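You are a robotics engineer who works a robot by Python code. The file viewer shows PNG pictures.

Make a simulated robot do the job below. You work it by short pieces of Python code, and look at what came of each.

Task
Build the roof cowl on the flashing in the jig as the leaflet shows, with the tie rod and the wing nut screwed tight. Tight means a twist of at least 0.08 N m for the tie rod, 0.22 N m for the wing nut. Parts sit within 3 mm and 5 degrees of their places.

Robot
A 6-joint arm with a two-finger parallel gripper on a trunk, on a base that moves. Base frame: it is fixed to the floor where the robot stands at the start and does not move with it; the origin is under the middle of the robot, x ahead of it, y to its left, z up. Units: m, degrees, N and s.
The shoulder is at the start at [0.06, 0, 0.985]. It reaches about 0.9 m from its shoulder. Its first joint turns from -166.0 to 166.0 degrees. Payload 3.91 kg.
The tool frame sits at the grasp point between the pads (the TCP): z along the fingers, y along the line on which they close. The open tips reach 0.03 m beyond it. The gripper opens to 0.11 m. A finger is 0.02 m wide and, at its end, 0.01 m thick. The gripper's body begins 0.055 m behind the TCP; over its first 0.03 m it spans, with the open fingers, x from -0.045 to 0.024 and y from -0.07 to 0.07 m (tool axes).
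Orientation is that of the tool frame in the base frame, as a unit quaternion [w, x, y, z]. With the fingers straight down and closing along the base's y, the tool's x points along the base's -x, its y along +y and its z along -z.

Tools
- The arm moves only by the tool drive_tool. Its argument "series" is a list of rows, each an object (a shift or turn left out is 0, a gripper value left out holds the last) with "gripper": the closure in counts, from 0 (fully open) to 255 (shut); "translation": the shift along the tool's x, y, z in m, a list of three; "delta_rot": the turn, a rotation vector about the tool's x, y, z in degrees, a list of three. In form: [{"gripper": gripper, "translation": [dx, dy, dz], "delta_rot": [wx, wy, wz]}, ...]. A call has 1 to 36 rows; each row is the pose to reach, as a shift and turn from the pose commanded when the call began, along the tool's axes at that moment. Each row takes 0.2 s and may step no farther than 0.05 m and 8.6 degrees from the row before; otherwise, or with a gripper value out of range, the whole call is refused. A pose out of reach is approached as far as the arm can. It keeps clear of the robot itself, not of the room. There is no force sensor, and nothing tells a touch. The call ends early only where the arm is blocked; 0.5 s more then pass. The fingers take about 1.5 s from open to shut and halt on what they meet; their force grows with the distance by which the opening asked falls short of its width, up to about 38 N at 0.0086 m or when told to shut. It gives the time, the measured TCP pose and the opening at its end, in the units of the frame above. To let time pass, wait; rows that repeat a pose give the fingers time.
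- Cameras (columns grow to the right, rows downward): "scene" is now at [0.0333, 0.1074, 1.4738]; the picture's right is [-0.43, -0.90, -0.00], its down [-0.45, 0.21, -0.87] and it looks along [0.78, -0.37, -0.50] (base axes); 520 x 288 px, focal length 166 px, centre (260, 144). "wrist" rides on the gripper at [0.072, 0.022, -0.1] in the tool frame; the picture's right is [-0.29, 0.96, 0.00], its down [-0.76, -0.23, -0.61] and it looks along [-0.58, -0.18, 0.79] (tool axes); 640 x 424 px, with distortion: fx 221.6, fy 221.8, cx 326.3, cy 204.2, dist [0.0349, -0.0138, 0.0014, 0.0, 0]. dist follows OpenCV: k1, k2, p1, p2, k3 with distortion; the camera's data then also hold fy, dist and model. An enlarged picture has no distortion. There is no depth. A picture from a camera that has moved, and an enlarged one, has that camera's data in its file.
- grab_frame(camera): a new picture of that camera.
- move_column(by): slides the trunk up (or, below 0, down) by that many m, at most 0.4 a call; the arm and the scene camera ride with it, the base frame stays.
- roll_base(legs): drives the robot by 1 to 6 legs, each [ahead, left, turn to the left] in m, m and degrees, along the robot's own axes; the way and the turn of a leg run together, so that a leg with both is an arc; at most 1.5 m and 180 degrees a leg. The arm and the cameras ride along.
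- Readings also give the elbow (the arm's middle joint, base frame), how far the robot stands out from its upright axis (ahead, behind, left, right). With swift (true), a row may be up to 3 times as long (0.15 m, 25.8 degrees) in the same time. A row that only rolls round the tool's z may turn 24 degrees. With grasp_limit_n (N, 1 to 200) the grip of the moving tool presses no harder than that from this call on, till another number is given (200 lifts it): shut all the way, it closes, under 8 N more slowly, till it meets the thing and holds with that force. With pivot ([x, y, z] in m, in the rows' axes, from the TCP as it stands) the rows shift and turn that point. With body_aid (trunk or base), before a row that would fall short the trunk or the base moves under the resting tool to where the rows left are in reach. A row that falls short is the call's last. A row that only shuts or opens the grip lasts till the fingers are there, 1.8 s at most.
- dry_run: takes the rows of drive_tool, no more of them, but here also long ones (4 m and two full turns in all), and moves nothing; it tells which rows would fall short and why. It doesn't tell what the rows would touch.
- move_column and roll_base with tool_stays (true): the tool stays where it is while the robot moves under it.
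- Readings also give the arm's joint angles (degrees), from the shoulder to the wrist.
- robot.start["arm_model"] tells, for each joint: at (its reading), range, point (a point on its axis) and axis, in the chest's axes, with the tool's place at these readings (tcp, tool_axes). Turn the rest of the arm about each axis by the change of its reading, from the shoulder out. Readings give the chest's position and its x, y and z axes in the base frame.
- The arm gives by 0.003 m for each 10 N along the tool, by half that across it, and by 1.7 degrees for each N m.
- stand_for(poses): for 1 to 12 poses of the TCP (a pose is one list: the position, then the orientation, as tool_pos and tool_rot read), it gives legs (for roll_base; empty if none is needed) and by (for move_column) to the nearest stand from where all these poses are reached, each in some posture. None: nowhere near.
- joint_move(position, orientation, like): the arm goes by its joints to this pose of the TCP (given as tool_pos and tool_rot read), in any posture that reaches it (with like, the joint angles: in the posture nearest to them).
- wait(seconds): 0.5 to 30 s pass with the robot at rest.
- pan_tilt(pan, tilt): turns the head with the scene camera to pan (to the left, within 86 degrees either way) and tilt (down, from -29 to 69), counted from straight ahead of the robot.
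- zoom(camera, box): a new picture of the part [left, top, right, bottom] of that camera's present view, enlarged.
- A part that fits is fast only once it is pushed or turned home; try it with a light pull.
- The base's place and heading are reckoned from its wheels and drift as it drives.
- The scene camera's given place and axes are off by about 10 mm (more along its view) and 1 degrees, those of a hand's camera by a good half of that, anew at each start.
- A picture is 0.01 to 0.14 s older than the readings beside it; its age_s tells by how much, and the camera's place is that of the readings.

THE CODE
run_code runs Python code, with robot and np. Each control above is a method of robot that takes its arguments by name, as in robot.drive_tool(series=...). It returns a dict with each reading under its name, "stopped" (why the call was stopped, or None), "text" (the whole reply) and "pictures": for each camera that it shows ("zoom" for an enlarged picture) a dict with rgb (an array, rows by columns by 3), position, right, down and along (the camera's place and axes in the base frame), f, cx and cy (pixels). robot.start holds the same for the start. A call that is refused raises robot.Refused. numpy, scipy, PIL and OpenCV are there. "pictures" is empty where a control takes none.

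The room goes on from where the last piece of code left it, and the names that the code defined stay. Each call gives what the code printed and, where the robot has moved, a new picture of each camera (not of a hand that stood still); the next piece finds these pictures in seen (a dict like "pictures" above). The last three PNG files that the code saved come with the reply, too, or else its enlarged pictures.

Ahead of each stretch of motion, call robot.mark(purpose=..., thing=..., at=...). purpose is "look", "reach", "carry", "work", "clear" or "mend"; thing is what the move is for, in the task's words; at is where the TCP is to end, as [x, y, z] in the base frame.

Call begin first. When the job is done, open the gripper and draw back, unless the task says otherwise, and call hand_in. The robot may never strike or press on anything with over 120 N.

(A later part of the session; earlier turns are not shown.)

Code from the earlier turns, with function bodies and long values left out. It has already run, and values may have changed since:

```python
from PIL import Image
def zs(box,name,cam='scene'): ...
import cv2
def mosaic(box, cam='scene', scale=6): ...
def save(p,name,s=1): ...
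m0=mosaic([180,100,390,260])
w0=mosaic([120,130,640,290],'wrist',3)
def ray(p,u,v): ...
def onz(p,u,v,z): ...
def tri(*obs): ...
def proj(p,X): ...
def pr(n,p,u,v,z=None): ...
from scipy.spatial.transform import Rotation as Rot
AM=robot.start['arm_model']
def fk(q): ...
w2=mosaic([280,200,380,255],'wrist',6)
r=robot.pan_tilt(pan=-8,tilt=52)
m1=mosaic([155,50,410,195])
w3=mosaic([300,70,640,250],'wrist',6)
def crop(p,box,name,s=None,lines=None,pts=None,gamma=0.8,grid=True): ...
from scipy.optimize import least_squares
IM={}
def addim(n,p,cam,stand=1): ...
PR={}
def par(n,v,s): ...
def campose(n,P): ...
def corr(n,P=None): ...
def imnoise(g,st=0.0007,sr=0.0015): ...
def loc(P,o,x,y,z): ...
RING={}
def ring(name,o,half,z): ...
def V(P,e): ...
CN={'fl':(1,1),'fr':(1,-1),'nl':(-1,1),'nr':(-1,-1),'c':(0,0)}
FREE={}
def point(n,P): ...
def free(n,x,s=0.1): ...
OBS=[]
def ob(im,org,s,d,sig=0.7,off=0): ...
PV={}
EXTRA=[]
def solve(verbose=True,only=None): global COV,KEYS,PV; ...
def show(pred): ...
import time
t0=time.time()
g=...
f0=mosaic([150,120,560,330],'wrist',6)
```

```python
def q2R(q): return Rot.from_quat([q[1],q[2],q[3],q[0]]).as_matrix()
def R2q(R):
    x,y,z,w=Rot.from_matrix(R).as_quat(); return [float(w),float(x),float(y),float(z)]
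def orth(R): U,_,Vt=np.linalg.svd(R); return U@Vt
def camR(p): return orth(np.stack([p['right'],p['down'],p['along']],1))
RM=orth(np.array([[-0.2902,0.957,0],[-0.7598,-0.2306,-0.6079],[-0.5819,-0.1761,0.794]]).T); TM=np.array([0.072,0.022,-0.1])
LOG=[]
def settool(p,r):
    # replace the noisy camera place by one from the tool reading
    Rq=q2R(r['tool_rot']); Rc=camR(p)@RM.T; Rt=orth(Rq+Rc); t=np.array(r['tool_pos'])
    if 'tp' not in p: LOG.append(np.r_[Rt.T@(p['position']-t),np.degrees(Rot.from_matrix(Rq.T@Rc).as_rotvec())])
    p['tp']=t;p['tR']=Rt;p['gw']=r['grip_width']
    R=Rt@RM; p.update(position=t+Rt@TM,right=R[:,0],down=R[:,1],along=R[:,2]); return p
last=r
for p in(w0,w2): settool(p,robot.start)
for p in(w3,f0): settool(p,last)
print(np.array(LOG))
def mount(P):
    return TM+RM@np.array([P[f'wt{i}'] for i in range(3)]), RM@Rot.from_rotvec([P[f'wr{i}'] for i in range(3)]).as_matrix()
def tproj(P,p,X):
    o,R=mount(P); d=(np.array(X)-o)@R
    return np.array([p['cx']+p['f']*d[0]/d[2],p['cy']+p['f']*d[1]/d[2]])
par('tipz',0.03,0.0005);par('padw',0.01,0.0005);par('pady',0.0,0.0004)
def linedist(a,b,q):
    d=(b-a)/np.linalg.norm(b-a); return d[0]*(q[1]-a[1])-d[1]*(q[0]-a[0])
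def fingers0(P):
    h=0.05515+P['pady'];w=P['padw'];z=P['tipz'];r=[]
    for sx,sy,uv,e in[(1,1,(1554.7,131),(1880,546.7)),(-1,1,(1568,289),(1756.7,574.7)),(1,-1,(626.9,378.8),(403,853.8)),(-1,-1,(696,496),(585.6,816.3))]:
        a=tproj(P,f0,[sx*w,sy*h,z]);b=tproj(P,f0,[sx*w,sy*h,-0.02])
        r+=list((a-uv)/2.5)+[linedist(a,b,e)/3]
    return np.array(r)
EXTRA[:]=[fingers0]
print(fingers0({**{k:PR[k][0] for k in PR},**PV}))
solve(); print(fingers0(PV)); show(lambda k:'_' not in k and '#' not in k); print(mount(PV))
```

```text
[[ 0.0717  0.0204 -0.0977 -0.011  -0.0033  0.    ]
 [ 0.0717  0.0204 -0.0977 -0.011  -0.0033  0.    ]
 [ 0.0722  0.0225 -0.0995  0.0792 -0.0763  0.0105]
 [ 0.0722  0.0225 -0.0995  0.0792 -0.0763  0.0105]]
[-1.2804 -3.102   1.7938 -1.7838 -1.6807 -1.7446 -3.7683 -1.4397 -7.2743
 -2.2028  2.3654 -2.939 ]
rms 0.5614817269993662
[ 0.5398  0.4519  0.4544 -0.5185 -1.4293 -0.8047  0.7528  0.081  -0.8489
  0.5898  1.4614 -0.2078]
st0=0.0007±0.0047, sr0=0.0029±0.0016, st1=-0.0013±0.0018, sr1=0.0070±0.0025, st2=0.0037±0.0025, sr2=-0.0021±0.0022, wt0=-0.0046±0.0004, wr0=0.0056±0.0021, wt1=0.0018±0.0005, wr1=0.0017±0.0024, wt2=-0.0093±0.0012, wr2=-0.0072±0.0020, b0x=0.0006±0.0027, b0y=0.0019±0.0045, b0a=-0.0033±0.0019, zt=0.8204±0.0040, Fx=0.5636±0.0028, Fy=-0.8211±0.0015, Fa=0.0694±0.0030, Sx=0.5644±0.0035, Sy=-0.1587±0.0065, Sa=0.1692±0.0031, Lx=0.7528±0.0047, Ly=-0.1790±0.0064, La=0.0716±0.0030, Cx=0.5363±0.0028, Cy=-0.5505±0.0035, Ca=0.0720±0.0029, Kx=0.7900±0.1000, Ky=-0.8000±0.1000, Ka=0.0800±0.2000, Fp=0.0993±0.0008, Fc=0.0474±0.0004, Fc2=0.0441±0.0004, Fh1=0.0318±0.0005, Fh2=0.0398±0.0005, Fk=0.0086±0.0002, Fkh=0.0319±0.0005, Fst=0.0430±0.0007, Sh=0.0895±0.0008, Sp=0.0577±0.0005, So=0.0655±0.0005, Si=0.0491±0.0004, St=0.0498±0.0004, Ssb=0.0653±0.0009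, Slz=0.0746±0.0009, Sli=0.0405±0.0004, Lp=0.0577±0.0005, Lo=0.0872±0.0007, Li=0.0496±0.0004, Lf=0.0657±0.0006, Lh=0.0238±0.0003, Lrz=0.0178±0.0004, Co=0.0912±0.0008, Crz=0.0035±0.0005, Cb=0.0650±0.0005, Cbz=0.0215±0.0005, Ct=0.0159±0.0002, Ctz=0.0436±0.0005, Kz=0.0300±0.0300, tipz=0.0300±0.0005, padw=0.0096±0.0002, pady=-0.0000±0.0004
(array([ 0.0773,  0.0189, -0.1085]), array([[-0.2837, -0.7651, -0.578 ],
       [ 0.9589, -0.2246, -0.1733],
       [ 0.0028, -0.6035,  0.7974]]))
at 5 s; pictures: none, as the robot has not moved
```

```python
from scipy.spatial.transform import Slerp
RD=np.diag([-1.,1,-1])
def Rz(a): return Rot.from_euler('z',a,degrees=True).as_matrix()
def Ry(a): return Rot.from_euler('y',a,degrees=True).as_matrix()
def Rx(a): return Rot.from_euler('x',a,degrees=True).as_matrix()
def down(yaw): return Rz(yaw)@RD
IDX=[0,1,3,4,5,6]; RNG=np.array(AM['range'])
def chest(r=None,dz=0):
    r=r or last; return np.array(r['chest position'])+[0,0,dz], np.array(r['chest axes']).T
def ik(p,R,q0=None,dz=0,ch=None):
    c,Rc=ch or chest(None,dz); pl=Rc.T@(np.array(p)-c); Rl=Rc.T@R
    q0=np.array(last['joint angles'] if q0 is None else q0,float)
    def f(x):
        q=q0.copy();q[IDX]=x;t,Rr,_=fk(q)
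        return np.r_[(t-pl)*10,Rot.from_matrix(Rl.T@Rr).as_rotvec(),1e-6*(x-q0[IDX])]
    s=least_squares(f,q0[IDX],method='lm');q=q0.copy();q[IDX]=s.x
    ok=np.abs(s.fun[:6]).max()<2e-3 and all(RNG[i,0]<=q[i]<=RNG[i,1] for i in IDX)
    return q,ok
CMD=[np.array(last['tool_pos']),q2R(last['tool_rot'])]; GRIP=0
def cnt(w): return int(round(np.clip(255*(1-w/0.1103),0,255)))
def plan(wps,start=None,g0=None,acc=0.45):
    # wps: dicts p,R,g,v,w,b ; rounded corners, eased ends; returns list of (p,R,g) each 0.2 s
    p0,R0=start or CMD; g0=GRIP if g0 is None else g0
    K=[dict(p=np.array(p0,float),R=R0,g=g0,b=0)]
    for w in wps:
        d=dict(v=0.22,w=40,b=0.04);d.update(w);d['p']=np.array(d.get('p',K[-1]['p']),float);d.setdefault('R',K[-1]['R']);d.setdefault('g',K[-1]['g']);K.append(d)
    def mix(a,b,t): return (a[0]+(b[0]-a[0])*t, a[1]*Rot.from_rotvec((a[1].inv()*b[1]).as_rotvec()*t), a[2]+(b[2]-a[2])*t)
    N=[(k['p'],Rot.from_matrix(k['R']),k['g']) for k in K]
    def L(a,b): return max(np.linalg.norm(b[0]-a[0]),np.degrees((a[1].inv()*b[1]).magnitude())*0.0055,1e-6)
    Ls=[L(N[i],N[i+1]) for i in range(len(N)-1)]
    bl=[0]+[min(K[i]['b'],Ls[i-1]*0.5,Ls[i]*0.5) for i in range(1,len(N)-1)]+[0]
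    S=[N[0]];VL=[]
    for i in range(len(N)-1):
        a=bl[i]/Ls[i];b=1-bl[i+1]/Ls[i];k=K[i+1]
        for t in np.linspace(a,b,30)[1:]: S.append(mix(N[i],N[i+1],t));VL.append((k['v'],k['w']))
        if bl[i+1]>0:
            A=S[-1];B=mix(N[i+1],N[i+2],bl[i+1]/Ls[i+1]);k2=K[i+2]
            for t in np.linspace(0,1,20)[1:]: S.append(mix(mix(A,N[i+1],t),mix(N[i+1],B,t),t));VL.append((k['v']+(k2['v']-k['v'])*t,k['w']+(k2['w']-k['w'])*t))
    ds=np.array([L(S[i],S[i+1]) for i in range(len(S)-1)])
    vm=np.array([ds[i]/max(np.linalg.norm(S[i+1][0]-S[i][0])/VL[i][0],np.degrees((S[i][1].inv()*S[i+1][1]).magnitude())/VL[i][1],1e-6/0.25) for i in range(len(ds))])
    v=np.r_[0,np.minimum(vm[1:],vm[:-1]),0]
    for i in range(len(ds)): v[i+1]=min(v[i+1],np.sqrt(v[i]**2+2*acc*ds[i]))
    for i in range(len(ds))[::-1]: v[i]=min(v[i],np.sqrt(v[i+1]**2+2*acc*ds[i]))
    T=np.r_[0,np.cumsum(2*ds/np.maximum(v[1:]+v[:-1],1e-5))]
    n=max(1,int(np.ceil(T[-1]/0.2)));out=[]
    for t in np.linspace(0,T[-1],n+1)[1:]:
        i=min(np.searchsorted(T,t-1e-12)-1,len(ds)-1);m=mix(S[i],S[i+1],np.clip((t-T[i])/(T[i+1]-T[i]),0,1))
        out.append((m[0],m[1].as_matrix(),m[2]))
    return out
def rows_of(path,start=None):
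    p0,R0=start or CMD
    return [dict(gripper=int(round(g)),translation=[float(x) for x in R0.T@(p-p0)],delta_rot=[float(x) for x in np.degrees(Rot.from_matrix(R0.T@R).as_rotvec())]) for p,R,g in path]
def check(path,q0=None,dz=0,verbose=True,ch=None):
    q=q0;Q=[];bad=[]
    for i,(p,R,g) in enumerate(path):
        q,ok=ik(p,R,q,dz,ch);Q.append(q)
        if not ok: bad.append(i)
    Q=np.array(Q)
    if verbose: print('rows',len(path),'bad',bad,'end q',Q[-1].round(0),'max step',np.abs(np.diff(Q,axis=0)).max(0).round(0) if len(Q)>1 else '')
    return Q,bad
def report(r):
    p=np.array(r['tool_pos']);R=q2R(r['tool_rot'])
    print('t',r['t'],'stopped',r['stopped'],'pos',p,'err mm',((p-CMD[0])*1000).round(1),'rot err',np.degrees(Rot.from_matrix(R@CMD[1].T).as_rotvec()).round(2),'grip',r['grip_width'],'q',r['joint angles'],'chest z',r['chest position'][2])
def run(path,**kw):
    global last,GRIP
    if not isinstance(path[0],tuple): path=plan(path)
    n=int(np.ceil(len(path)/36));sz=int(np.ceil(len(path)/n))
    for i in range(0,len(path),sz):
        ch=path[i:i+sz]
        last=robot.drive_tool(series=rows_of(ch),**kw)
        CMD[0],CMD[1]=ch[-1][0].copy(),ch[-1][1].copy();GRIP=int(round(ch[-1][2]))
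        if last['stopped']: print(last['text']);report(last);raise RuntimeError('stopped')
    report(last);return last
def grip(g,**kw): return run([(CMD[0],CMD[1],g)],**kw)
def snap(name,box=(100,0,560,260),scale=6,add=True):
    p=mosaic(list(box),'wrist',scale);settool(p,last);globals()[name]=p
    if add: addim(name,p,'w');imnoise(name,0.0003,0.001)
    return p
for dz in(0,0.08,0.12,0.16):
    print(dz)
    for n,p,R in[('rod',[0.79,-0.897,1.06],down(100)),('pin0',[0.777,-0.708,0.98],down(4)),('louv',[0.69,-0.18,0.90],down(90)),('mesh',[0.72,-0.37,1.05],down(0)),('asm',[0.564,-0.821,1.15],down(0)),('nut',[0.54,-1.048,0.85],down(0))]:
        q,ok=ik(p,R,dz=dz);print('  ',n,q.round(0),ok)
```

```text
0
   rod [  36.   71.    0.  -10.    0.  113. -131.] False
   pin0 [ 20.  48.   0.  49.   0.  84. -19.] True
   louv [-34.  56.   0.  49.   0.  76. -52.] True
   mesh [-15.  38.   0.  53.   0.  89.  20.] True
   asm [ 42.  21.   0.  61.   0.  98. -38.] True
   nut [ 62.  57.   0.  55.   0.  68. -57.] True
0.08
   rod [  36.   71.    0.    5.    0.  104. -131.] True
   pin0 [ 20.  52.   0.  55.   0.  73. -19.] True
   louv [-34.  61.   0.  52. 180. -67. 128.] False
   mesh [-15.  41.   0.  63.   0.  77.  20.] True
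   asm [ 42.  22.   0.  74.   0.  85. -38.] True
   nut [ 62.  64.   0.  56.   0.  60. -57.] True
0.12
   rod [  36.   69.    0.   15.    0.   96. -131.] True
   pin0 [ 20.  55.   0.  57.   0.  68. -19.] True
   louv [-34.  65.   0.  52.   0.  63. -52.] True
   mesh [-15.  43.   0.  66.   0.  71.  20.] True
   asm [ 42.  23.   0.  79.   0.  78. -38.] True
   nut [ 62.  68.   0.  55.   0.  56. -57.] True
0.16
   rod [  36.   70.    0.   21.    0.   89. -131.] True
   pin0 [ 20.  58.   0.  59.   0.  63. -19.] True
   louv [ -34.   69.    0.   52.  180.  -59. -232.] False
   mesh [-15.  46.   0.  68.   0.  66.  20.] True
   asm [ 42.  25.   0.  83.   0.  72. -38.] True
   nut [ 62.  73.   0.  54.   0.  53. -57.] True
at 5 s; pictures: none, as the robot has not moved
```

```python
robot.mark(purpose='reach',thing='tie rod',at=[0.79,-0.896,0.985])
last=robot.move_column(by=0.15,tool_stays=True); print(last['text']); report(last)
m2=mosaic([160,40,400,170]); addim('m2',m2,'s'); imnoise('m2',0.001,0.0015)
print({k:v for k,v in m2.items() if k!='rgb'})
CMD[0]=np.array(last['tool_pos']);CMD[1]=q2R(last['tool_rot'])
path=plan([dict(p=[0.555,-0.875,1.10],R=down(50),g=90)]);check(path)
print(robot.dry_run(series=rows_of(path))['text'])
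run(path)
snap('w4',(60,0,600,260)); crop(w4,[0,0,3240,1560],'a',0.48,pts=[point(n,PV) for n in FREE])
save(m2,'m2')
```

```text
t: 7.4
tool_pos: [0.335, -0.9928, 1.1692]
tool_rot: [0.0, -0.04, 0.999, 0.001]
grip_width: 0.1103
joint angles: [79.5, 26.0, 0.0, 76.2, 0.0, 77.8, -79.5]
elbow: [0.2504, -0.6789, 1.4748]
trunk travel left (down, up): [-0.575, 0.015]
robot x, y, heading: [0.1552, -0.5569, 4.6]
stands out: [0.296, 0.296, 0.296, 0.518]
chest position: [0.1561, -0.5589, 1.1336]
chest axes: [[0.9968, 0.0797, 0.0001], [-0.0797, 0.9968, 0.0005], [-0.0001, -0.0005, 1.0]]
head pan, tilt: [-8.0, 52.0]
t 7.4 stopped None pos [ 0.335  -0.9928  1.1692] err mm [-0.8  0.  -0.5] rot err [0. 0. 0.] grip 0.1103 q [79.5, 26.0, 0.0, 76.2, 0.0, 77.8, -79.5] chest z 1.1336
{'position': array([ 0.1693, -0.4163,  1.5864]), 'right': array([-0.0601, -0.9982, -0.0005]), 'down': array([-0.7863,  0.0476, -0.616 ]), 'along': array([ 0.6149, -0.0366, -0.7877]), 'f': 998.7, 'cx': 599.8, 'cy': 623.8, 'age_s': 0.032}
rows 9 bad [] end q [ 48.  32.   0.  80.   0.  68. -93.] max step [5. 2. 0. 2. 0. 2. 2.]
every row is in reach
t 9.9 stopped None pos [ 0.5561 -0.8746  1.1009] err mm [1.1 0.4 0.9] rot err [-0.1   0.21  0.05] grip 0.0716 q [48.1, 31.8, 0.0, 80.1, -0.1, 68.1, -93.4] chest z 1.1343
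a origin (0, 0) scale 0.48
at 10 s; pictures: scene, wrist, a.png, m2.png
```

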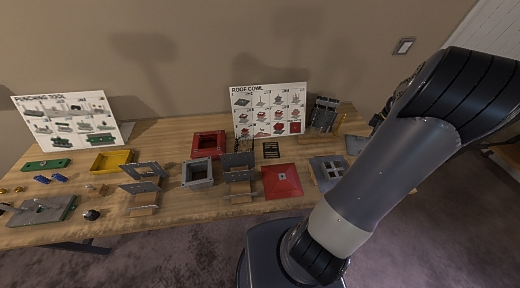

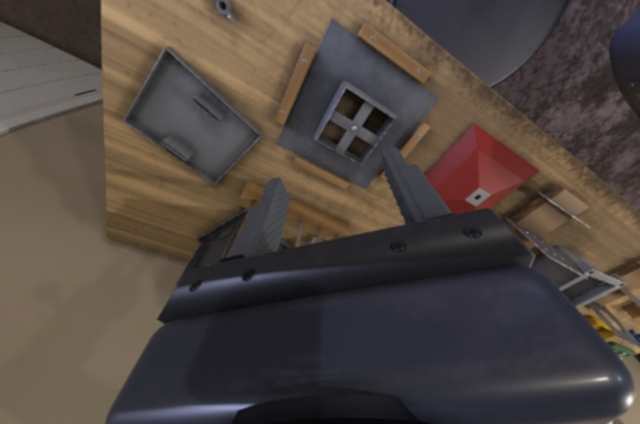

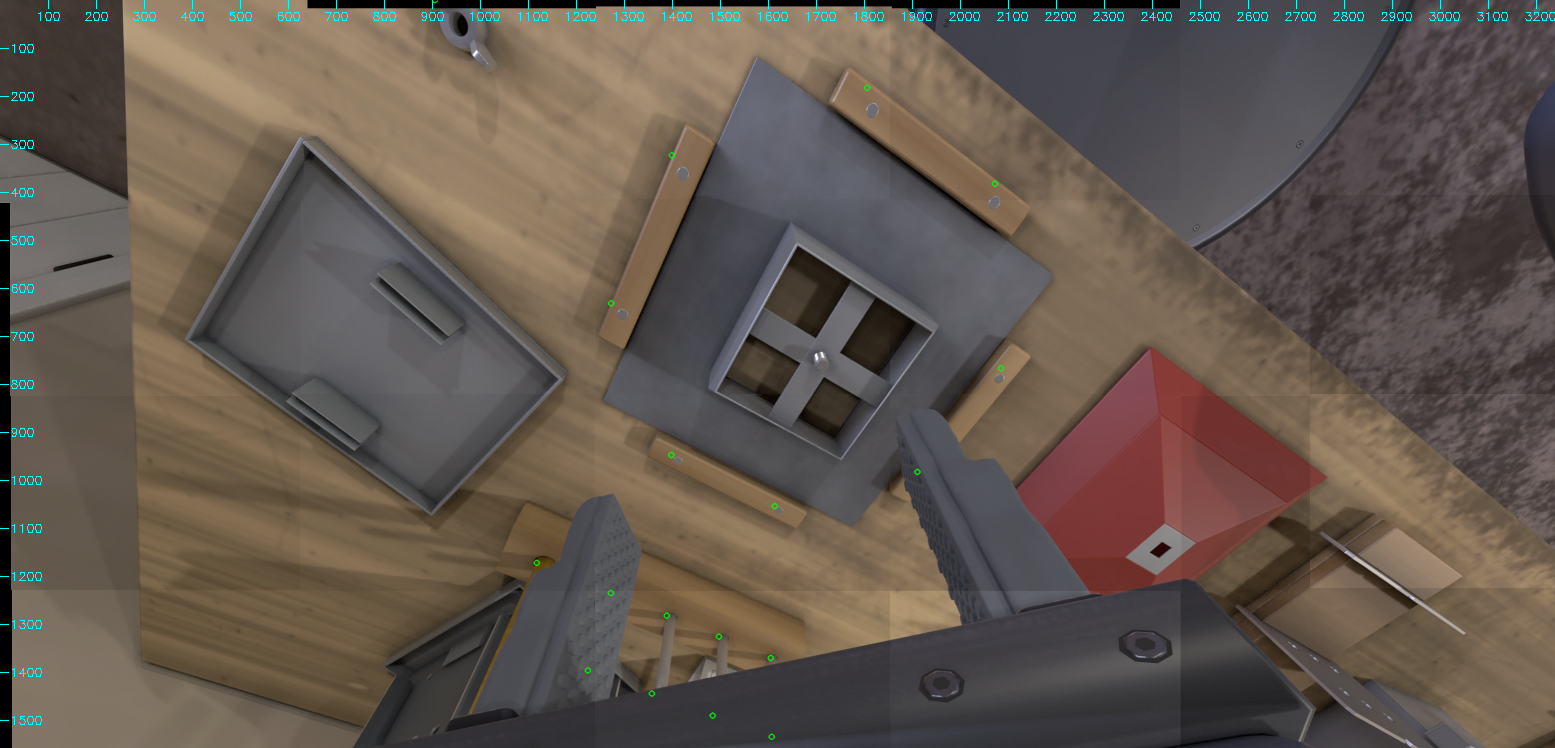

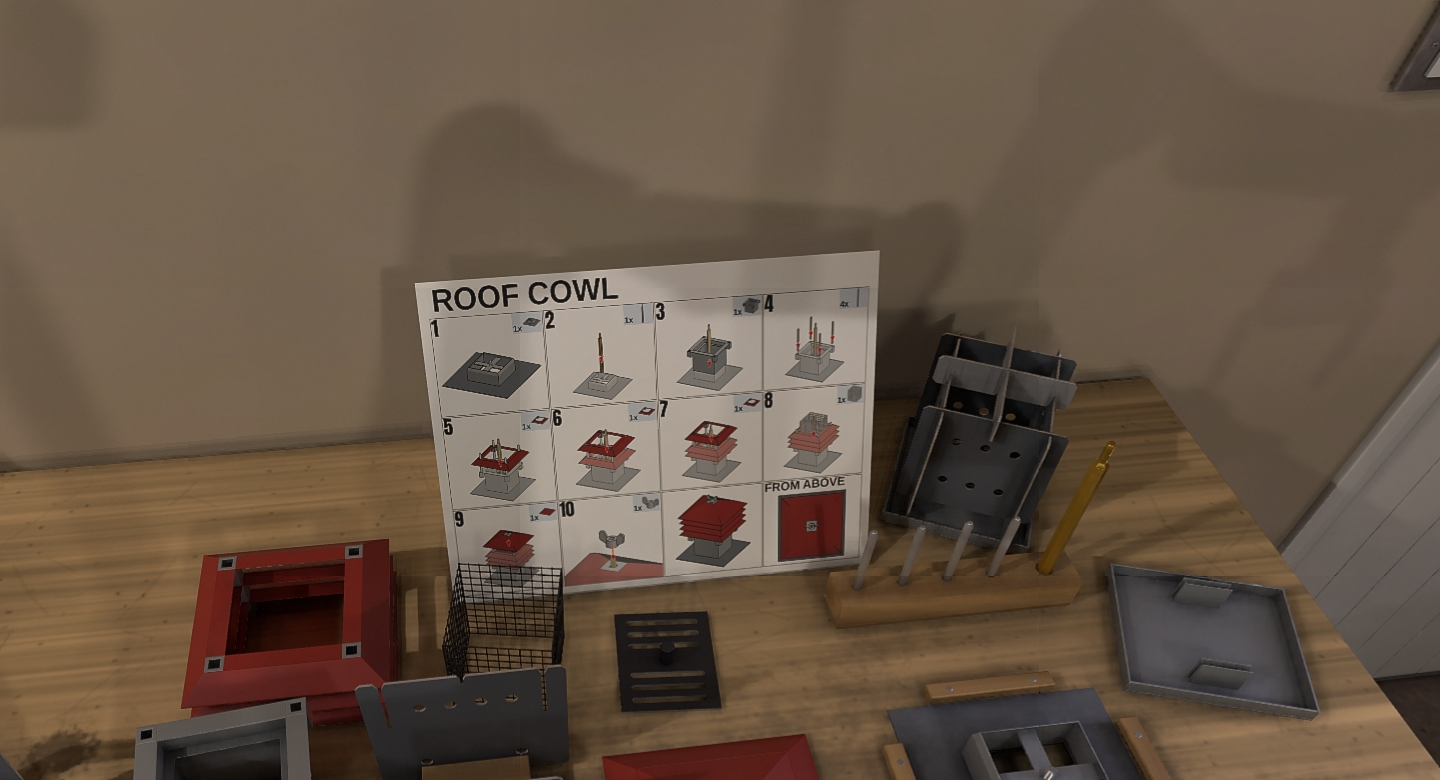

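```python
from scipy.ndimage import map_coordinates, gaussian_filter
LOBS=[]
def pproj(n,P,X,C=None):
    o,R=C or campose(n,P);p=IM[n][0];d=(np.array(X)-o)@R
    return np.array([p['cx']+p['f']*d[0]/d[2],p['cy']+p['f']*d[1]/d[2]])
def lres(P):
    C={};X={};r=[]
    for im,a,b,uv,s in LOBS:
        if im not in C: C[im]=campose(im,P)
        for n in(a,b):
            if n not in X: X[n]=point(n,P)
        r.append(linedist(pproj(im,P,X[a],C[im]),pproj(im,P,X[b],C[im]),uv)/s)
    return np.array(r)
EXTRA[:]=[fingers0,lres]
def findedge(p,A,B,t0=0.1,t1=0.9,w=5,sm=1.0,pol=0):
    im=p['rgb'].astype(float);d=(B-A);Ln=np.linalg.norm(d);d=d/Ln;nrm=np.array([-d[1],d[0]])
    ts=np.linspace(t0,t1,int(np.clip(Ln*(t1-t0)/4,6,40)));os=np.arange(-w-2,w+2.01,0.25);res=[]
    for t in ts:
        c=A+d*Ln*t;pts=c[None,None]+os[:,None,None]*nrm+np.arange(-2,3)[None,:,None]*d
        prof=np.stack([map_coordinates(im[...,k],[pts[...,1],pts[...,0]],order=1,mode='nearest').mean(1) for k in range(3)],1)
        g=np.gradient(gaussian_filter(prof,(sm*4,0)),axis=0)
        g=np.linalg.norm(g,axis=1) if pol==0 else np.maximum(pol*g.sum(1),0)
        g[:8]=0;g[-8:]=0;i=g.argmax();res.append((t,os[i],g[i]*4))
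    res=np.array(res);s=least_squares(lambda x:x[0]+x[1]*(res[:,0]-0.5)-res[:,1],[np.median(res[:,1]),0],loss='cauchy',f_scale=0.4)
    inl=(np.abs(s.fun)<0.9).mean()
    return [A+d*Ln*t+nrm*(s.x[0]+s.x[1]*(t-0.5)) for t in(t0+0.15*(t1-t0),t1-0.15*(t1-t0))],inl,np.median(res[:,2]),s.x[0]
def edge(im,a,b,t0=0.1,t1=0.9,w=5,sig=0.6,pol=0,v=True):
    LOBS[:]=[o for o in LOBS if not(o[0]==im and o[1]==a and o[2]==b)]
    pts,inl,st,off=findedge(IM[im][0],pproj(im,PV,point(a,PV)),pproj(im,PV,point(b,PV)),t0,t1,w,pol=pol)
    ok=inl>0.6 and st>2
    if v: print(f'  {im} {a}-{b} off {off:.1f} inl {inl:.2f} str {st:.1f}',ok)
    if ok:
        for q in pts: LOBS.append((im,a,b,q,sig))
def blob(im,n,r=12,sig=0.6):
    # grey screw head on wood
    p=IM[im][0];c=pproj(im,PV,point(n,PV));x,y=int(round(c[0])),int(round(c[1]))
    if x-r<0 or y-r<0: return
    a=p['rgb'][y-r:y+r+1,x-r:x+r+1].astype(float);k=(a[...,0]-a[...,2])/(a.sum(2)+1);k=gaussian_filter(k,0.7)
    hi=np.percentile(k,75);lo=k.min();m=(k<(hi+lo)/2).astype(np.uint8)
    nn,lab,st,cen=cv2.connectedComponentsWithStats(m)
    if nn<2: return
    j=1+np.argmin(np.linalg.norm(cen[1:]-r,axis=1));u,v=cen[j]+[x-r,y-r]
    print('  blob',im,n,(np.array([u,v])-c).round(1),st[j,4])
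    OBS[:]=[o for o in OBS if not(o[0]==im and o[1]==n)];OBS.append((im,n,u,v,sig))
def sq(r): 
    c=['fl','fr','nr','nl'];return [(f'{r}.{c[i]}',f'{r}.{c[(i+1)%4]}') for i in range(4)]
def wire(*rings): return [(point(a,PV),point(b,PV)) for r in rings for a,b in sq(r)]
ob('w4',(0,0),0.48,{'plate.nr':(757,57),'plate.nl':(1053,275),'plate.fl':(852,528),'plate.fr':(602,400),'sn2':(872,110),'sn1':(994,202),'sr2':(682,173),'sr1':(622,314),'sl2':(999,378),'sf2':(677,459),
 'crim.nr':(1151,347),'crim.nl':(1327,477),'cboss.nr':(1165,523),'cboss.nl':(1195,543),'cboss.fl':(1158,575),'cboss.fr':(1126,557)},2)
m3=mosaic([170,120,380,210]); addim('m3',m3,'s'); imnoise('m3',0.001,0.0015)
solve();show(lambda k:'_' not in k and '#' not in k)
crop(corr('w4'),[1200,80,2250,1120],'a',1.2,lines=wire('plate','ctop','cross'),pts=[point(n,PV) for n in list(FREE)+['stud.c']])
crop(corr('m3'),[0,0,1260,540],'b',1.2,lines=wire('plate','ctop','crim','sout','lflat'),pts=[point(n,PV) for n in list(FREE)+['stud.c']])
crop(w4,[1600,650,1820,850],'c',5)
```

```text
rms 0.5689843340336351
st0=-0.0029±0.0023, sr0=0.0029±0.0016, st1=-0.0014±0.0015, sr1=0.0073±0.0023, st2=0.0029±0.0020, sr2=-0.0023±0.0020, wt0=-0.0046±0.0004, wr0=0.0060±0.0019, wt1=0.0019±0.0005, wr1=0.0017±0.0022, wt2=-0.0093±0.0011, wr2=-0.0068±0.0017, b0x=-0.0012±0.0019, b0y=0.0050±0.0023, b0a=-0.0024±0.0018, zt=0.8171±0.0020, Fx=0.5661±0.0010, Fy=-0.8202±0.0008, Fa=0.0697±0.0026, Sx=0.5665±0.0019, Sy=-0.1535±0.0030, Sa=0.1697±0.0027, Lx=0.7560±0.0022, Ly=-0.1739±0.0029, La=0.0721±0.0027, Cx=0.5384±0.0011, Cy=-0.5477±0.0015, Ca=0.0722±0.0026, Kx=0.7900±0.1000, Ky=-0.8000±0.1000, Ka=0.0800±0.2000, Fp=0.1000±0.0004, Fc=0.0477±0.0002, Fc2=0.0444±0.0002, Fh1=0.0320±0.0005, Fh2=0.0400±0.0004, Fk=0.0087±0.0002, Fkh=0.0320±0.0005, Fst=0.0433±0.0006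, Sh=0.0901±0.0005, Sp=0.0580±0.0003, So=0.0658±0.0003, Si=0.0494±0.0003, St=0.0501±0.0003, Ssb=0.0658±0.0007, Slz=0.0751±0.0007, Sli=0.0407±0.0004, Lp=0.0580±0.0003, Lo=0.0877±0.0004, Li=0.0499±0.0003, Lf=0.0661±0.0003, Lh=0.0240±0.0002, Lrz=0.0179±0.0003, Co=0.0918±0.0003, Crz=0.0036±0.0004, Cb=0.0654±0.0003, Cbz=0.0218±0.0004, Ct=0.0160±0.0001, Ctz=0.0440±0.0004, Kz=0.0300±0.0300, tipz=0.0300±0.0005, padw=0.0096±0.0002, pady=-0.0000±0.0004
a origin (1200, 80) scale 1.2
b origin (0, 0) scale 1.2
c origin (1600, 650) scale 5
at 10 s; pictures: a.png, b.png, c.png
```

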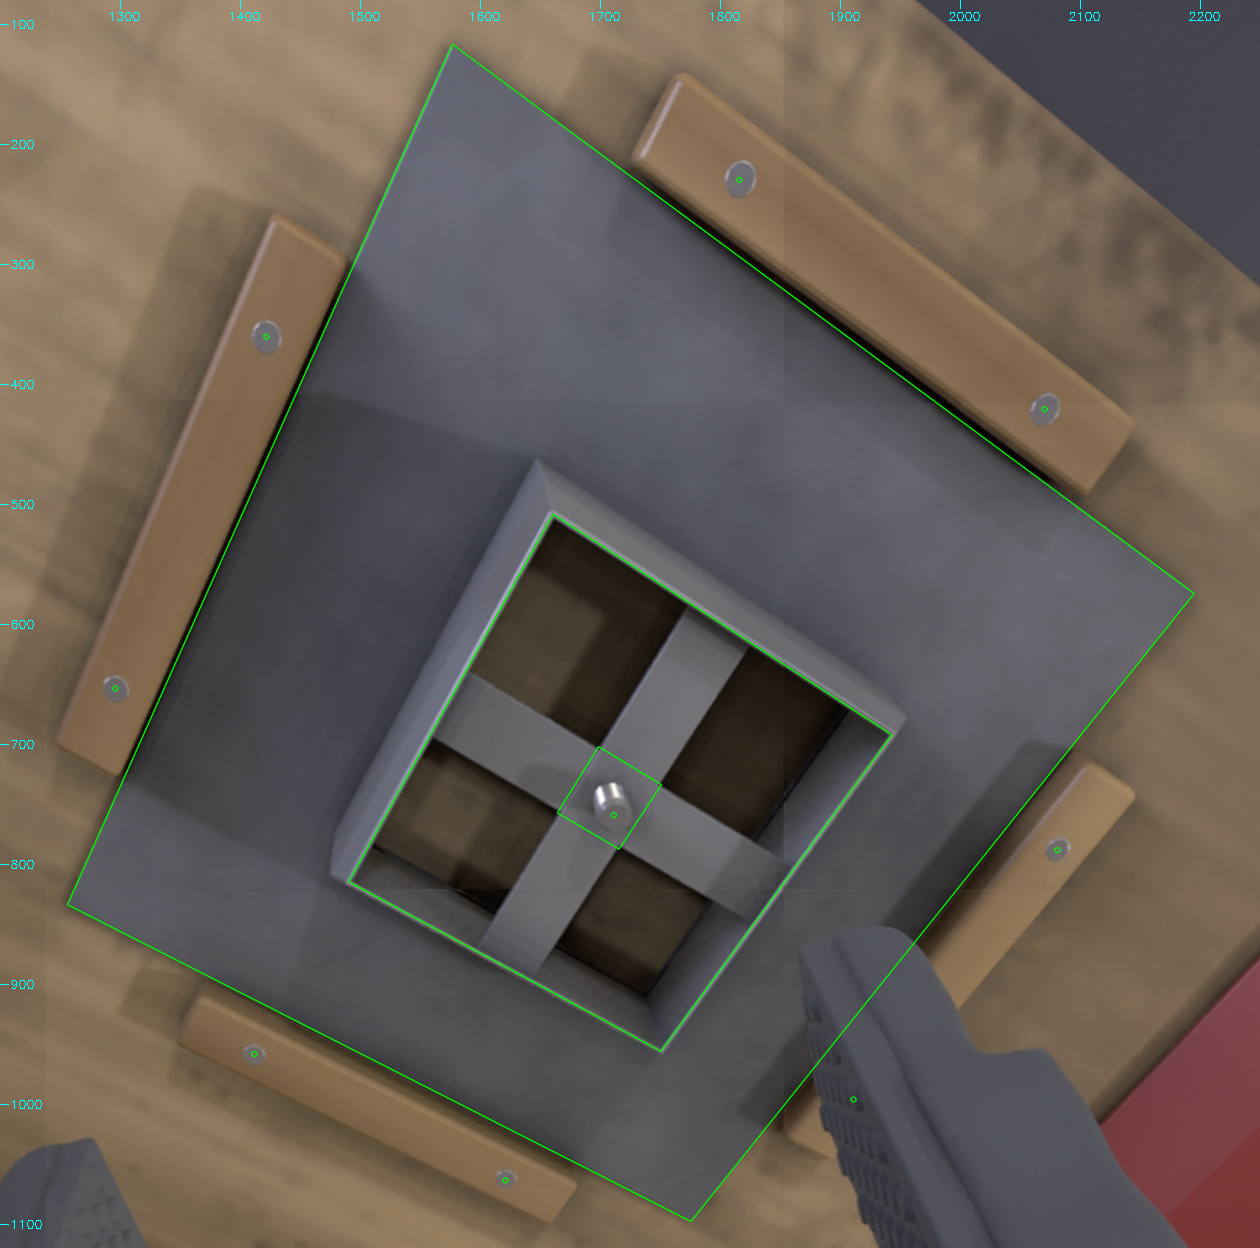

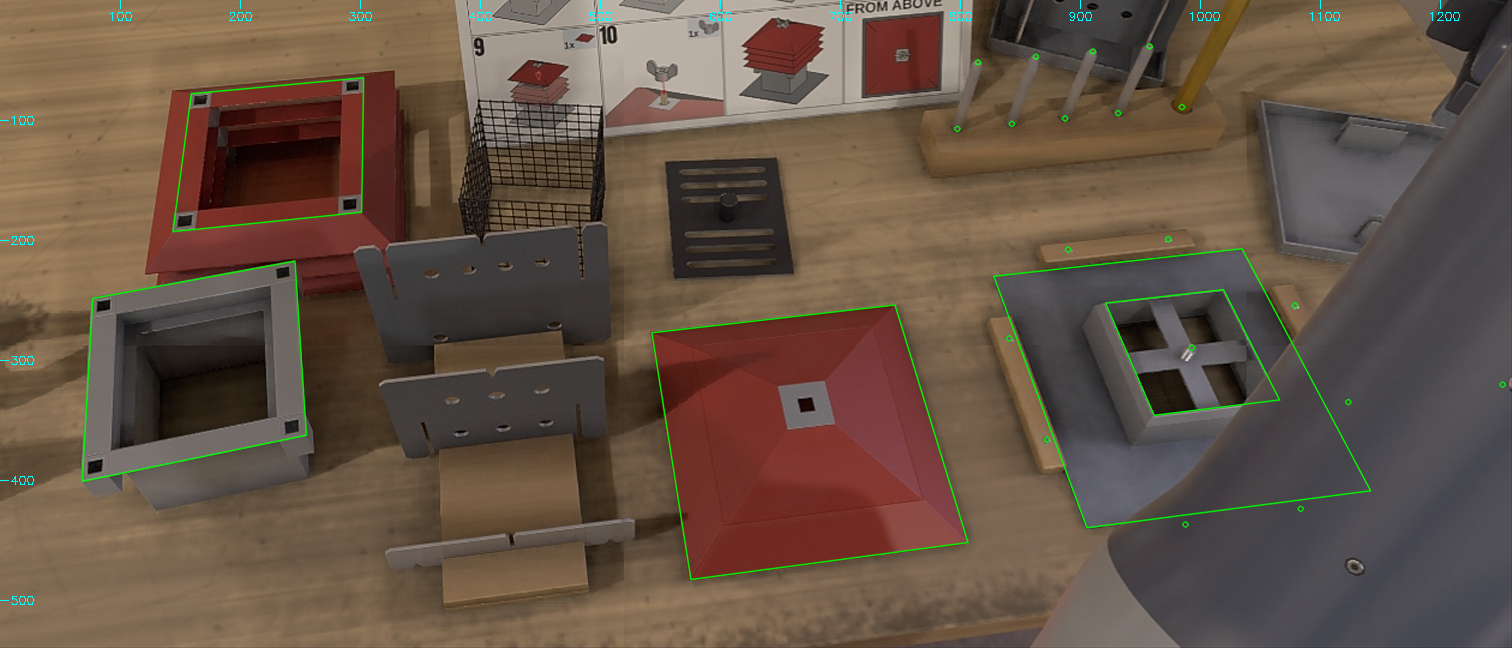

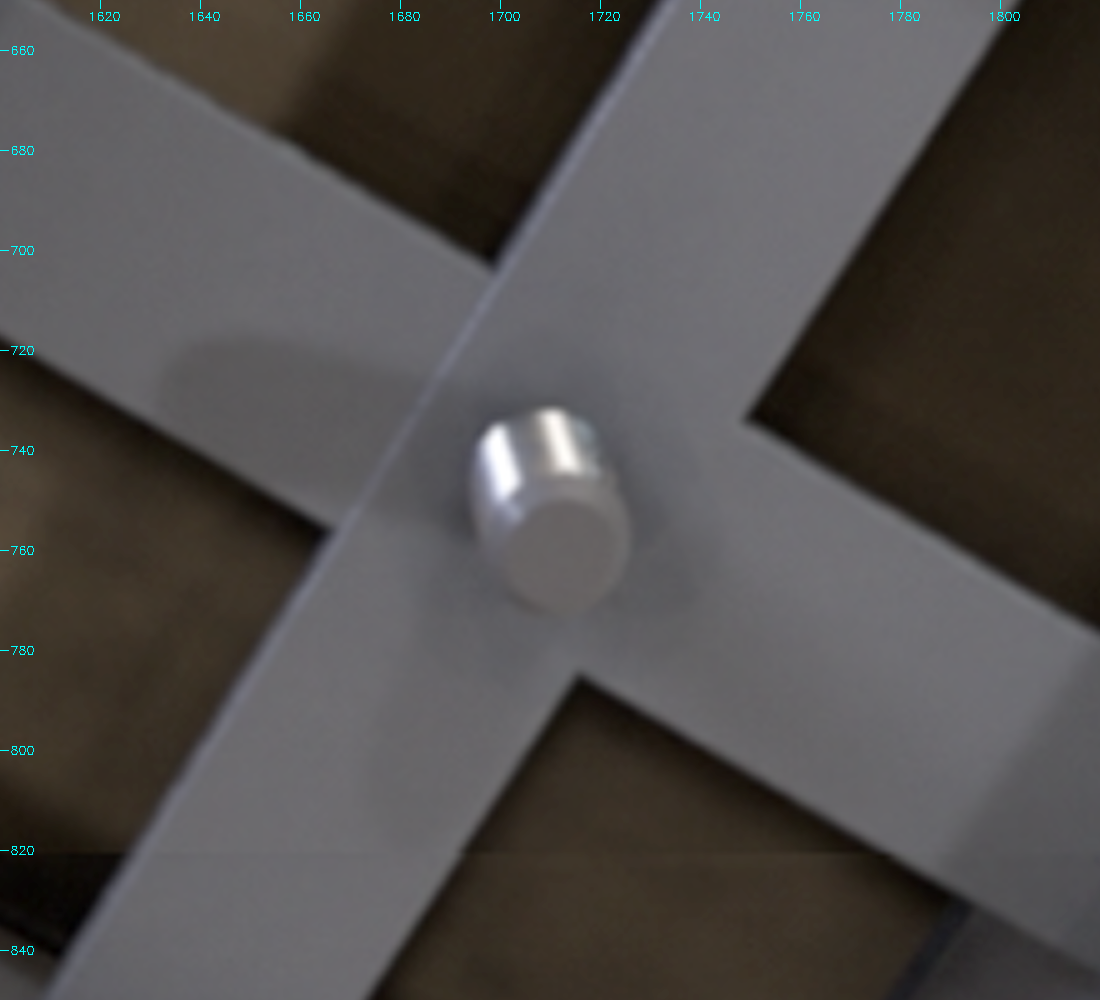

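```python
for n in('sn1','sn2','sr1','sr2','sl2','sf1','sf2'): blob('w4',n,22 if n[1] in 'nr' else 15,0.8)
ob('w4',(1600,650),5,{'cross.nr':(497,270),'cross.nl':(745,420),'cross.fl':(580,675),'cross.fr':(334,532),'stud.c':(565,555)},1)
for a,b in sq('crim')+sq('sout'): edge('m3',a,b,w=3,v=False)
for n in('sf1','sf2','sl1','sl2','sr1'): blob('m3',n,6,0.7)
solve()
robot.mark(purpose='reach',thing='tie rod',at=[0.791,-0.896,0.98])
rt=point('rodtop',PV);print(rt,point('rodbase',PV))
path=plan([dict(p=[rt[0],rt[1],1.062],R=down(124),g=cnt(0.04))]);check(path)
print(robot.dry_run(series=rows_of(path))['text'])
run(path)
snap('w5',(100,0,600,260)); crop(corr('w5'),[0,0,3000,1560],'a',0.5,pts=[point(n,PV) for n in FREE],lines=wire('plate','ctop'))
c=proj(corr('w5'),rt);crop(corr('w5'),[c[0]-200,c[1]-450,c[0]+200,c[1]+100],'b',2.2,pts=[rt,point('rodbase',PV)])
```

```text
blob w4 sn1 [0.6 0.1] 511
  blob w4 sn2 [ 0.8 -0.8] 626
  blob w4 sr1 [0.4 0. ] 374
  blob w4 sr2 [0.2 0.2] 535
  blob w4 sl2 [ 0.3 -1. ] 300
  blob w4 sf1 [ 0.1 -1.5] 202
  blob w4 sf2 [-0.3  0.4] 246
  blob m3 sf1 [0.1 0.5] 27
  blob m3 sf2 [-0.3  0.3] 30
  blob m3 sl1 [0.3 0.8] 31
  blob m3 sl2 [-0.2  0.8] 35
  blob m3 sr1 [0.  0.6] 30
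rms 0.5815150297098668
[ 0.7937 -0.8945  1.0125] [ 0.7916 -0.8934  0.8515]
rows 12 bad [] end q [  35.   70.    0.   18.    0.   92. -155.] max step [2. 5. 0. 9. 0. 4. 7.]
every row is in reach
t 13.6 stopped None pos [ 0.7955 -0.894   1.0621] err mm [1.8 0.5 0.1] rot err [ 0.05  0.1  -0.05] grip 0.0394 q [35.1, 70.3, 0.0, 17.6, -0.1, 92.1, -154.5] chest z 1.1343
a origin (0, 0) scale 0.5
b origin (1187, 514) scale 2.2
at 14 s; pictures: scene, wrist, a.png, b.png
```

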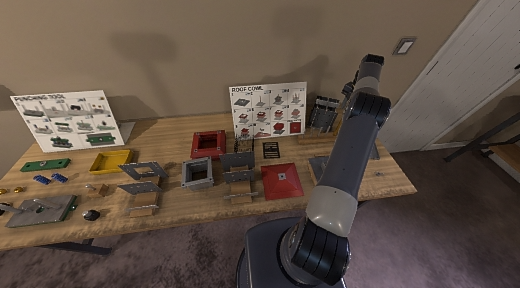

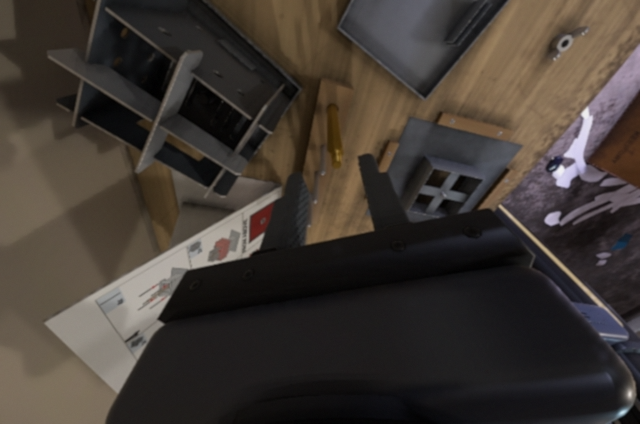

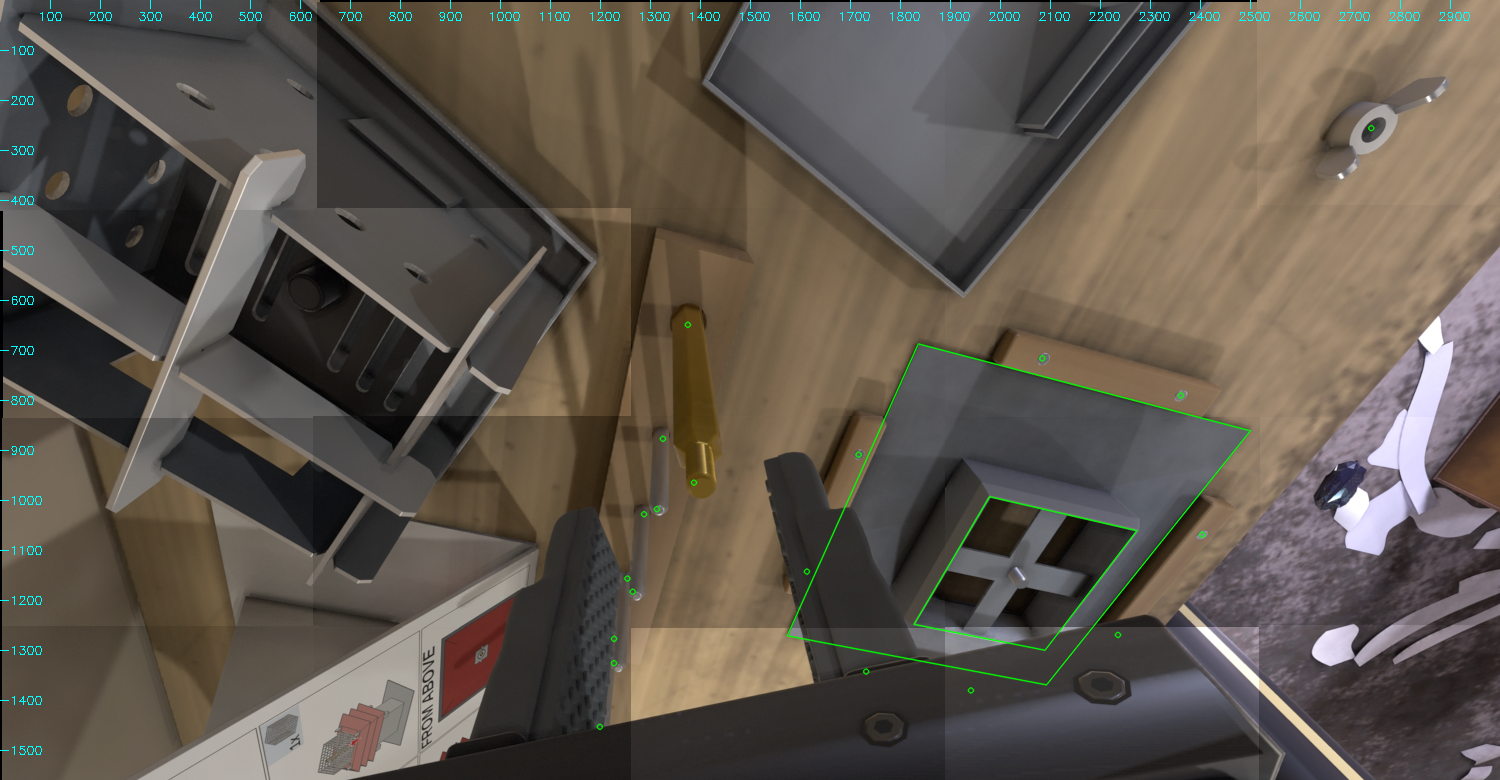

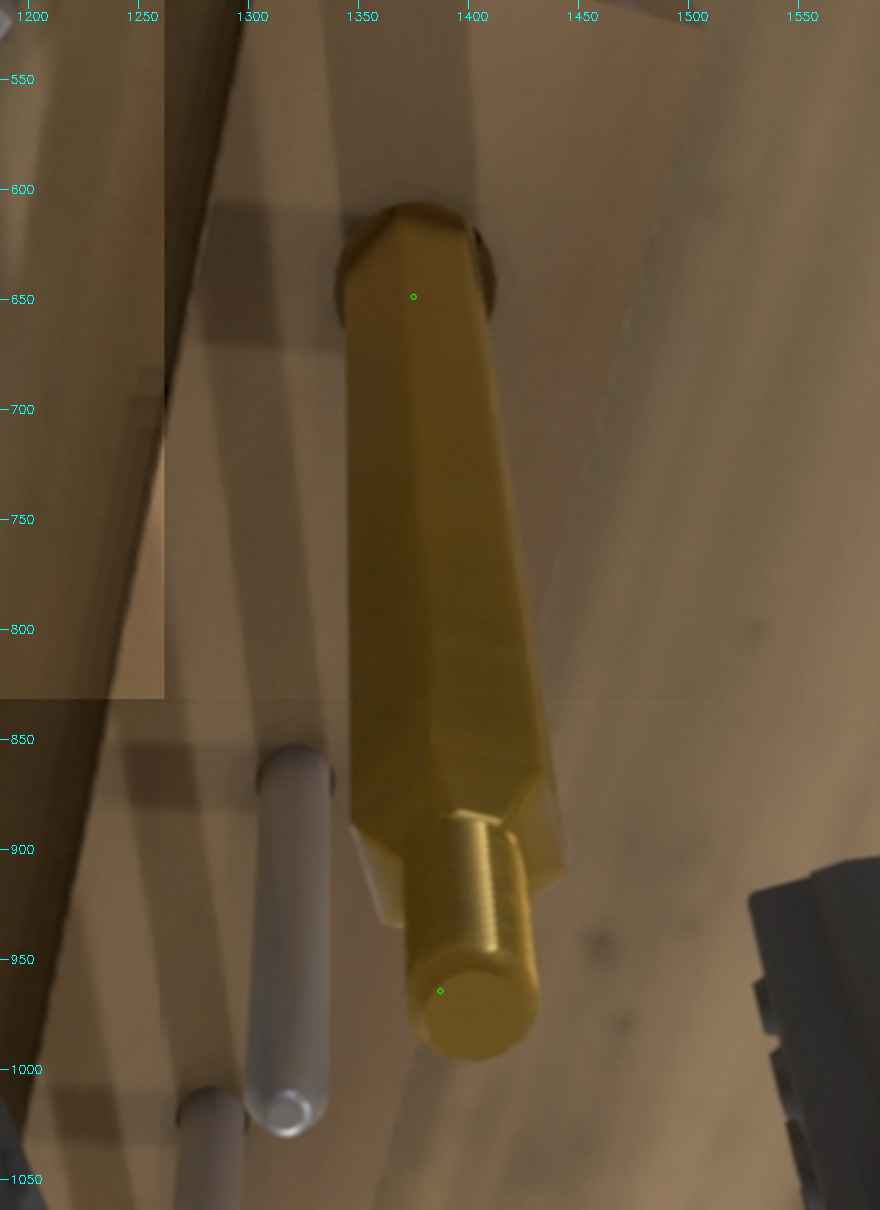

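```python
ob('w5',(1187,514),2.2,{'rodtop':(474,1016),'rodbase':(415,285),'pt3':(287,1113),'pb3':(295,782)},1.5)
ob('w5',(0,0),0.5,{'pt2':(637,596),'pt1':(618,668),'nut':(1373,130)},2.5)
for n in('sn2','sr1','sr2','sf2'): blob('w5',n,18,1.0)
edge('w5','plate.fr','plate.nr',0.02,0.2,w=6);edge('w5','plate.nr','plate.nl',0.02,0.2,w=6);edge('w5','plate.fl','plate.fr',0.8,0.98,w=6)
solve();show(lambda k:'_' not in k and '#' not in k and k[0] in 'swzF')
for n in FREE: print(n,point(n,PV))
c5=corr('w5');rt=point('rodtop',PV)
for z in(0.990,):
    for u,v in[(352,825),(383,925),(565,878),(541,768)]:
        x=onz(c5,1187+u/2.2,514+v/2.2,z)-rt;print(x,np.degrees(np.arctan2(x[1],x[0])),np.hypot(*x[:2]))
crop(c5,[1650,650,2550,1400],'a',1.5,lines=wire('plate','ctop','cross'),pts=[point(n,PV) for n in list(FREE)+['stud.c']])
print(np.array(LOG))
```

```text
blob w5 sn2 [-0.1  0.6] 279
  blob w5 sr1 [2.9 1.3] 464
  blob w5 sr2 [0.4 0.6] 422
  blob w5 sf2 [ 1.5 -0.2] 346
  w5 plate.fr-plate.nr off 0.5 inl 1.00 str 12.1 True
  w5 plate.nr-plate.nl off -1.1 inl 1.00 str 11.4 True
  w5 plate.fl-plate.fr off 1.7 inl 1.00 str 23.7 True
rms 0.5763656741331963
st0=-0.0030±0.0016, sr0=0.0029±0.0015, st1=-0.0015±0.0014, sr1=0.0078±0.0018, st2=0.0034±0.0017, sr2=-0.0023±0.0017, wt0=-0.0047±0.0002, wr0=0.0055±0.0015, wt1=0.0018±0.0004, wr1=0.0028±0.0013, wt2=-0.0095±0.0010, wr2=-0.0064±0.0015, zt=0.8176±0.0011, Fx=0.5658±0.0004, Fy=-0.8198±0.0004, Fa=0.0695±0.0019, Fp=0.0999±0.0002, Fc=0.0477±0.0002, Fc2=0.0443±0.0002, Fh1=0.0320±0.0005, Fh2=0.0400±0.0003, Fk=0.0083±0.0001, Fkh=0.0318±0.0004, Fst=0.0438±0.0005
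sf1 [ 0.6724 -0.7723  0.8295]
sf2 [ 0.6779 -0.8522  0.8295]
sl1 [ 0.5979 -0.7076  0.8298]
sl2 [ 0.5181 -0.7135  0.8297]
sr1 [ 0.6134 -0.9266  0.8295]
sr2 [ 0.5336 -0.9322  0.8296]
sn1 [ 0.4536 -0.7879  0.8297]
sn2 [ 0.4593 -0.8676  0.8298]
rodtop [ 0.7914 -0.894   1.0136]
rodbase [ 0.7918 -0.8946  0.8515]
nut [ 0.5405 -1.0479  0.8294]
pt0 [ 0.7792 -0.7048  0.9287]
pb0 [ 0.7765 -0.7043  0.8545]
pt1 [ 0.7813 -0.749   0.9293]
pb1 [ 0.7804 -0.7499  0.8532]
pt2 [ 0.7844 -0.794   0.9292]
pb2 [ 0.783  -0.794   0.8537]
pt3 [ 0.7877 -0.8392  0.9293]
pb3 [ 0.7878 -0.8396  0.8527]
[ 0.0073  0.0005 -0.0236] 3.609174652715419 0.007361732540498769
[ 0.0032  0.0066 -0.0236] 64.20459669440974 0.007356657579397868
[-0.0073 -0.0002 -0.0236] -178.16157408145787 0.0072812920077464805
[-0.0031 -0.007  -0.0236] -114.34266139000142 0.007638878190075422
a origin (1650, 650) scale 1.5
[[ 0.0717  0.0204 -0.0977 -0.011  -0.0033  0.    ]
 [ 0.0717  0.0204 -0.0977 -0.011  -0.0033  0.    ]
 [ 0.0722  0.0225 -0.0995  0.0792 -0.0763  0.0105]
 [ 0.0722  0.0225 -0.0995  0.0792 -0.0763  0.0105]
 [ 0.072   0.0219 -0.0998  0.1347 -0.1018  0.0279]
 [ 0.0714  0.022  -0.101   0.0215  0.1906 -0.0034]]
at 14 s; pictures: a.png
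```

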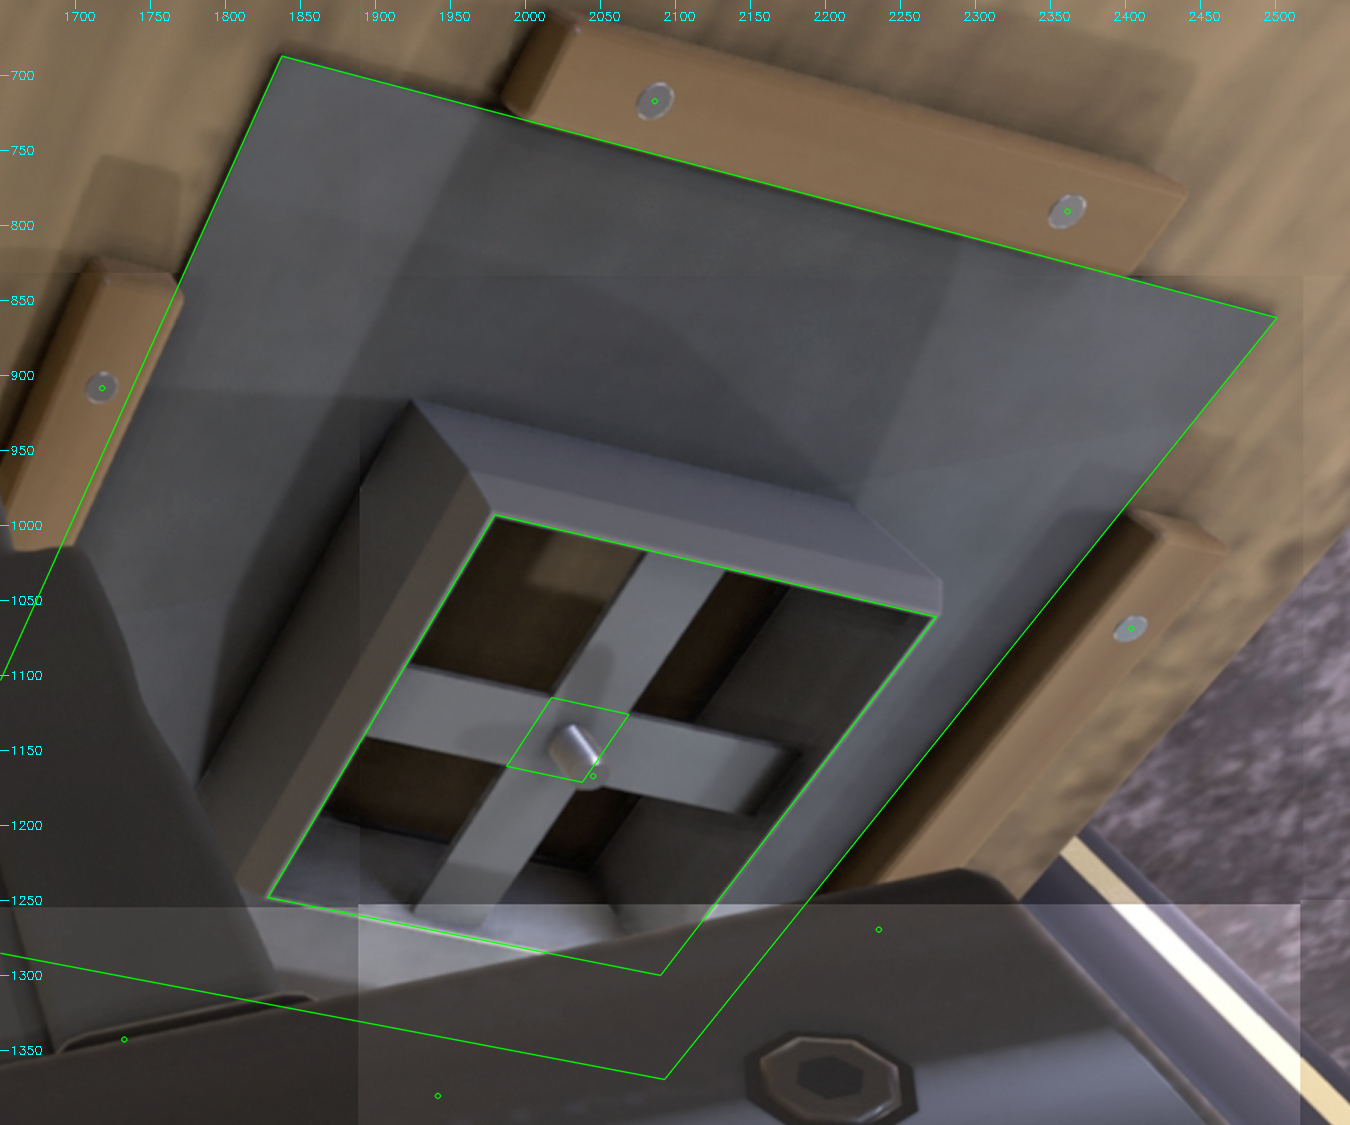

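```python
def sync():
    CMD[0]=np.array(last['tool_pos']);
sync()
run([dict(p=[0.7915,-0.8942,0.976],R=down(124),g=cnt(0.03),v=0.12)])
e=np.array(last['tool_pos'])-CMD[0]
snap('w6',(260,60,420,240)); crop(corr('w6'),[0,0,960,1080],'a',1,pts=[point(n,PV) for n in FREE],gamma=0.6)
```

```text
t 15.0 stopped None pos [ 0.7906 -0.8939  0.976 ] err mm [-0.9  0.3  0. ] rot err [0.11 0.2  0.05] grip 0.0309 q [35.3, 73.3, 0.0, 26.3, -0.1, 80.5, -154.7] chest z 1.1343
a origin (0, 0) scale 1
at 15 s; pictures: scene, wrist, a.png
```

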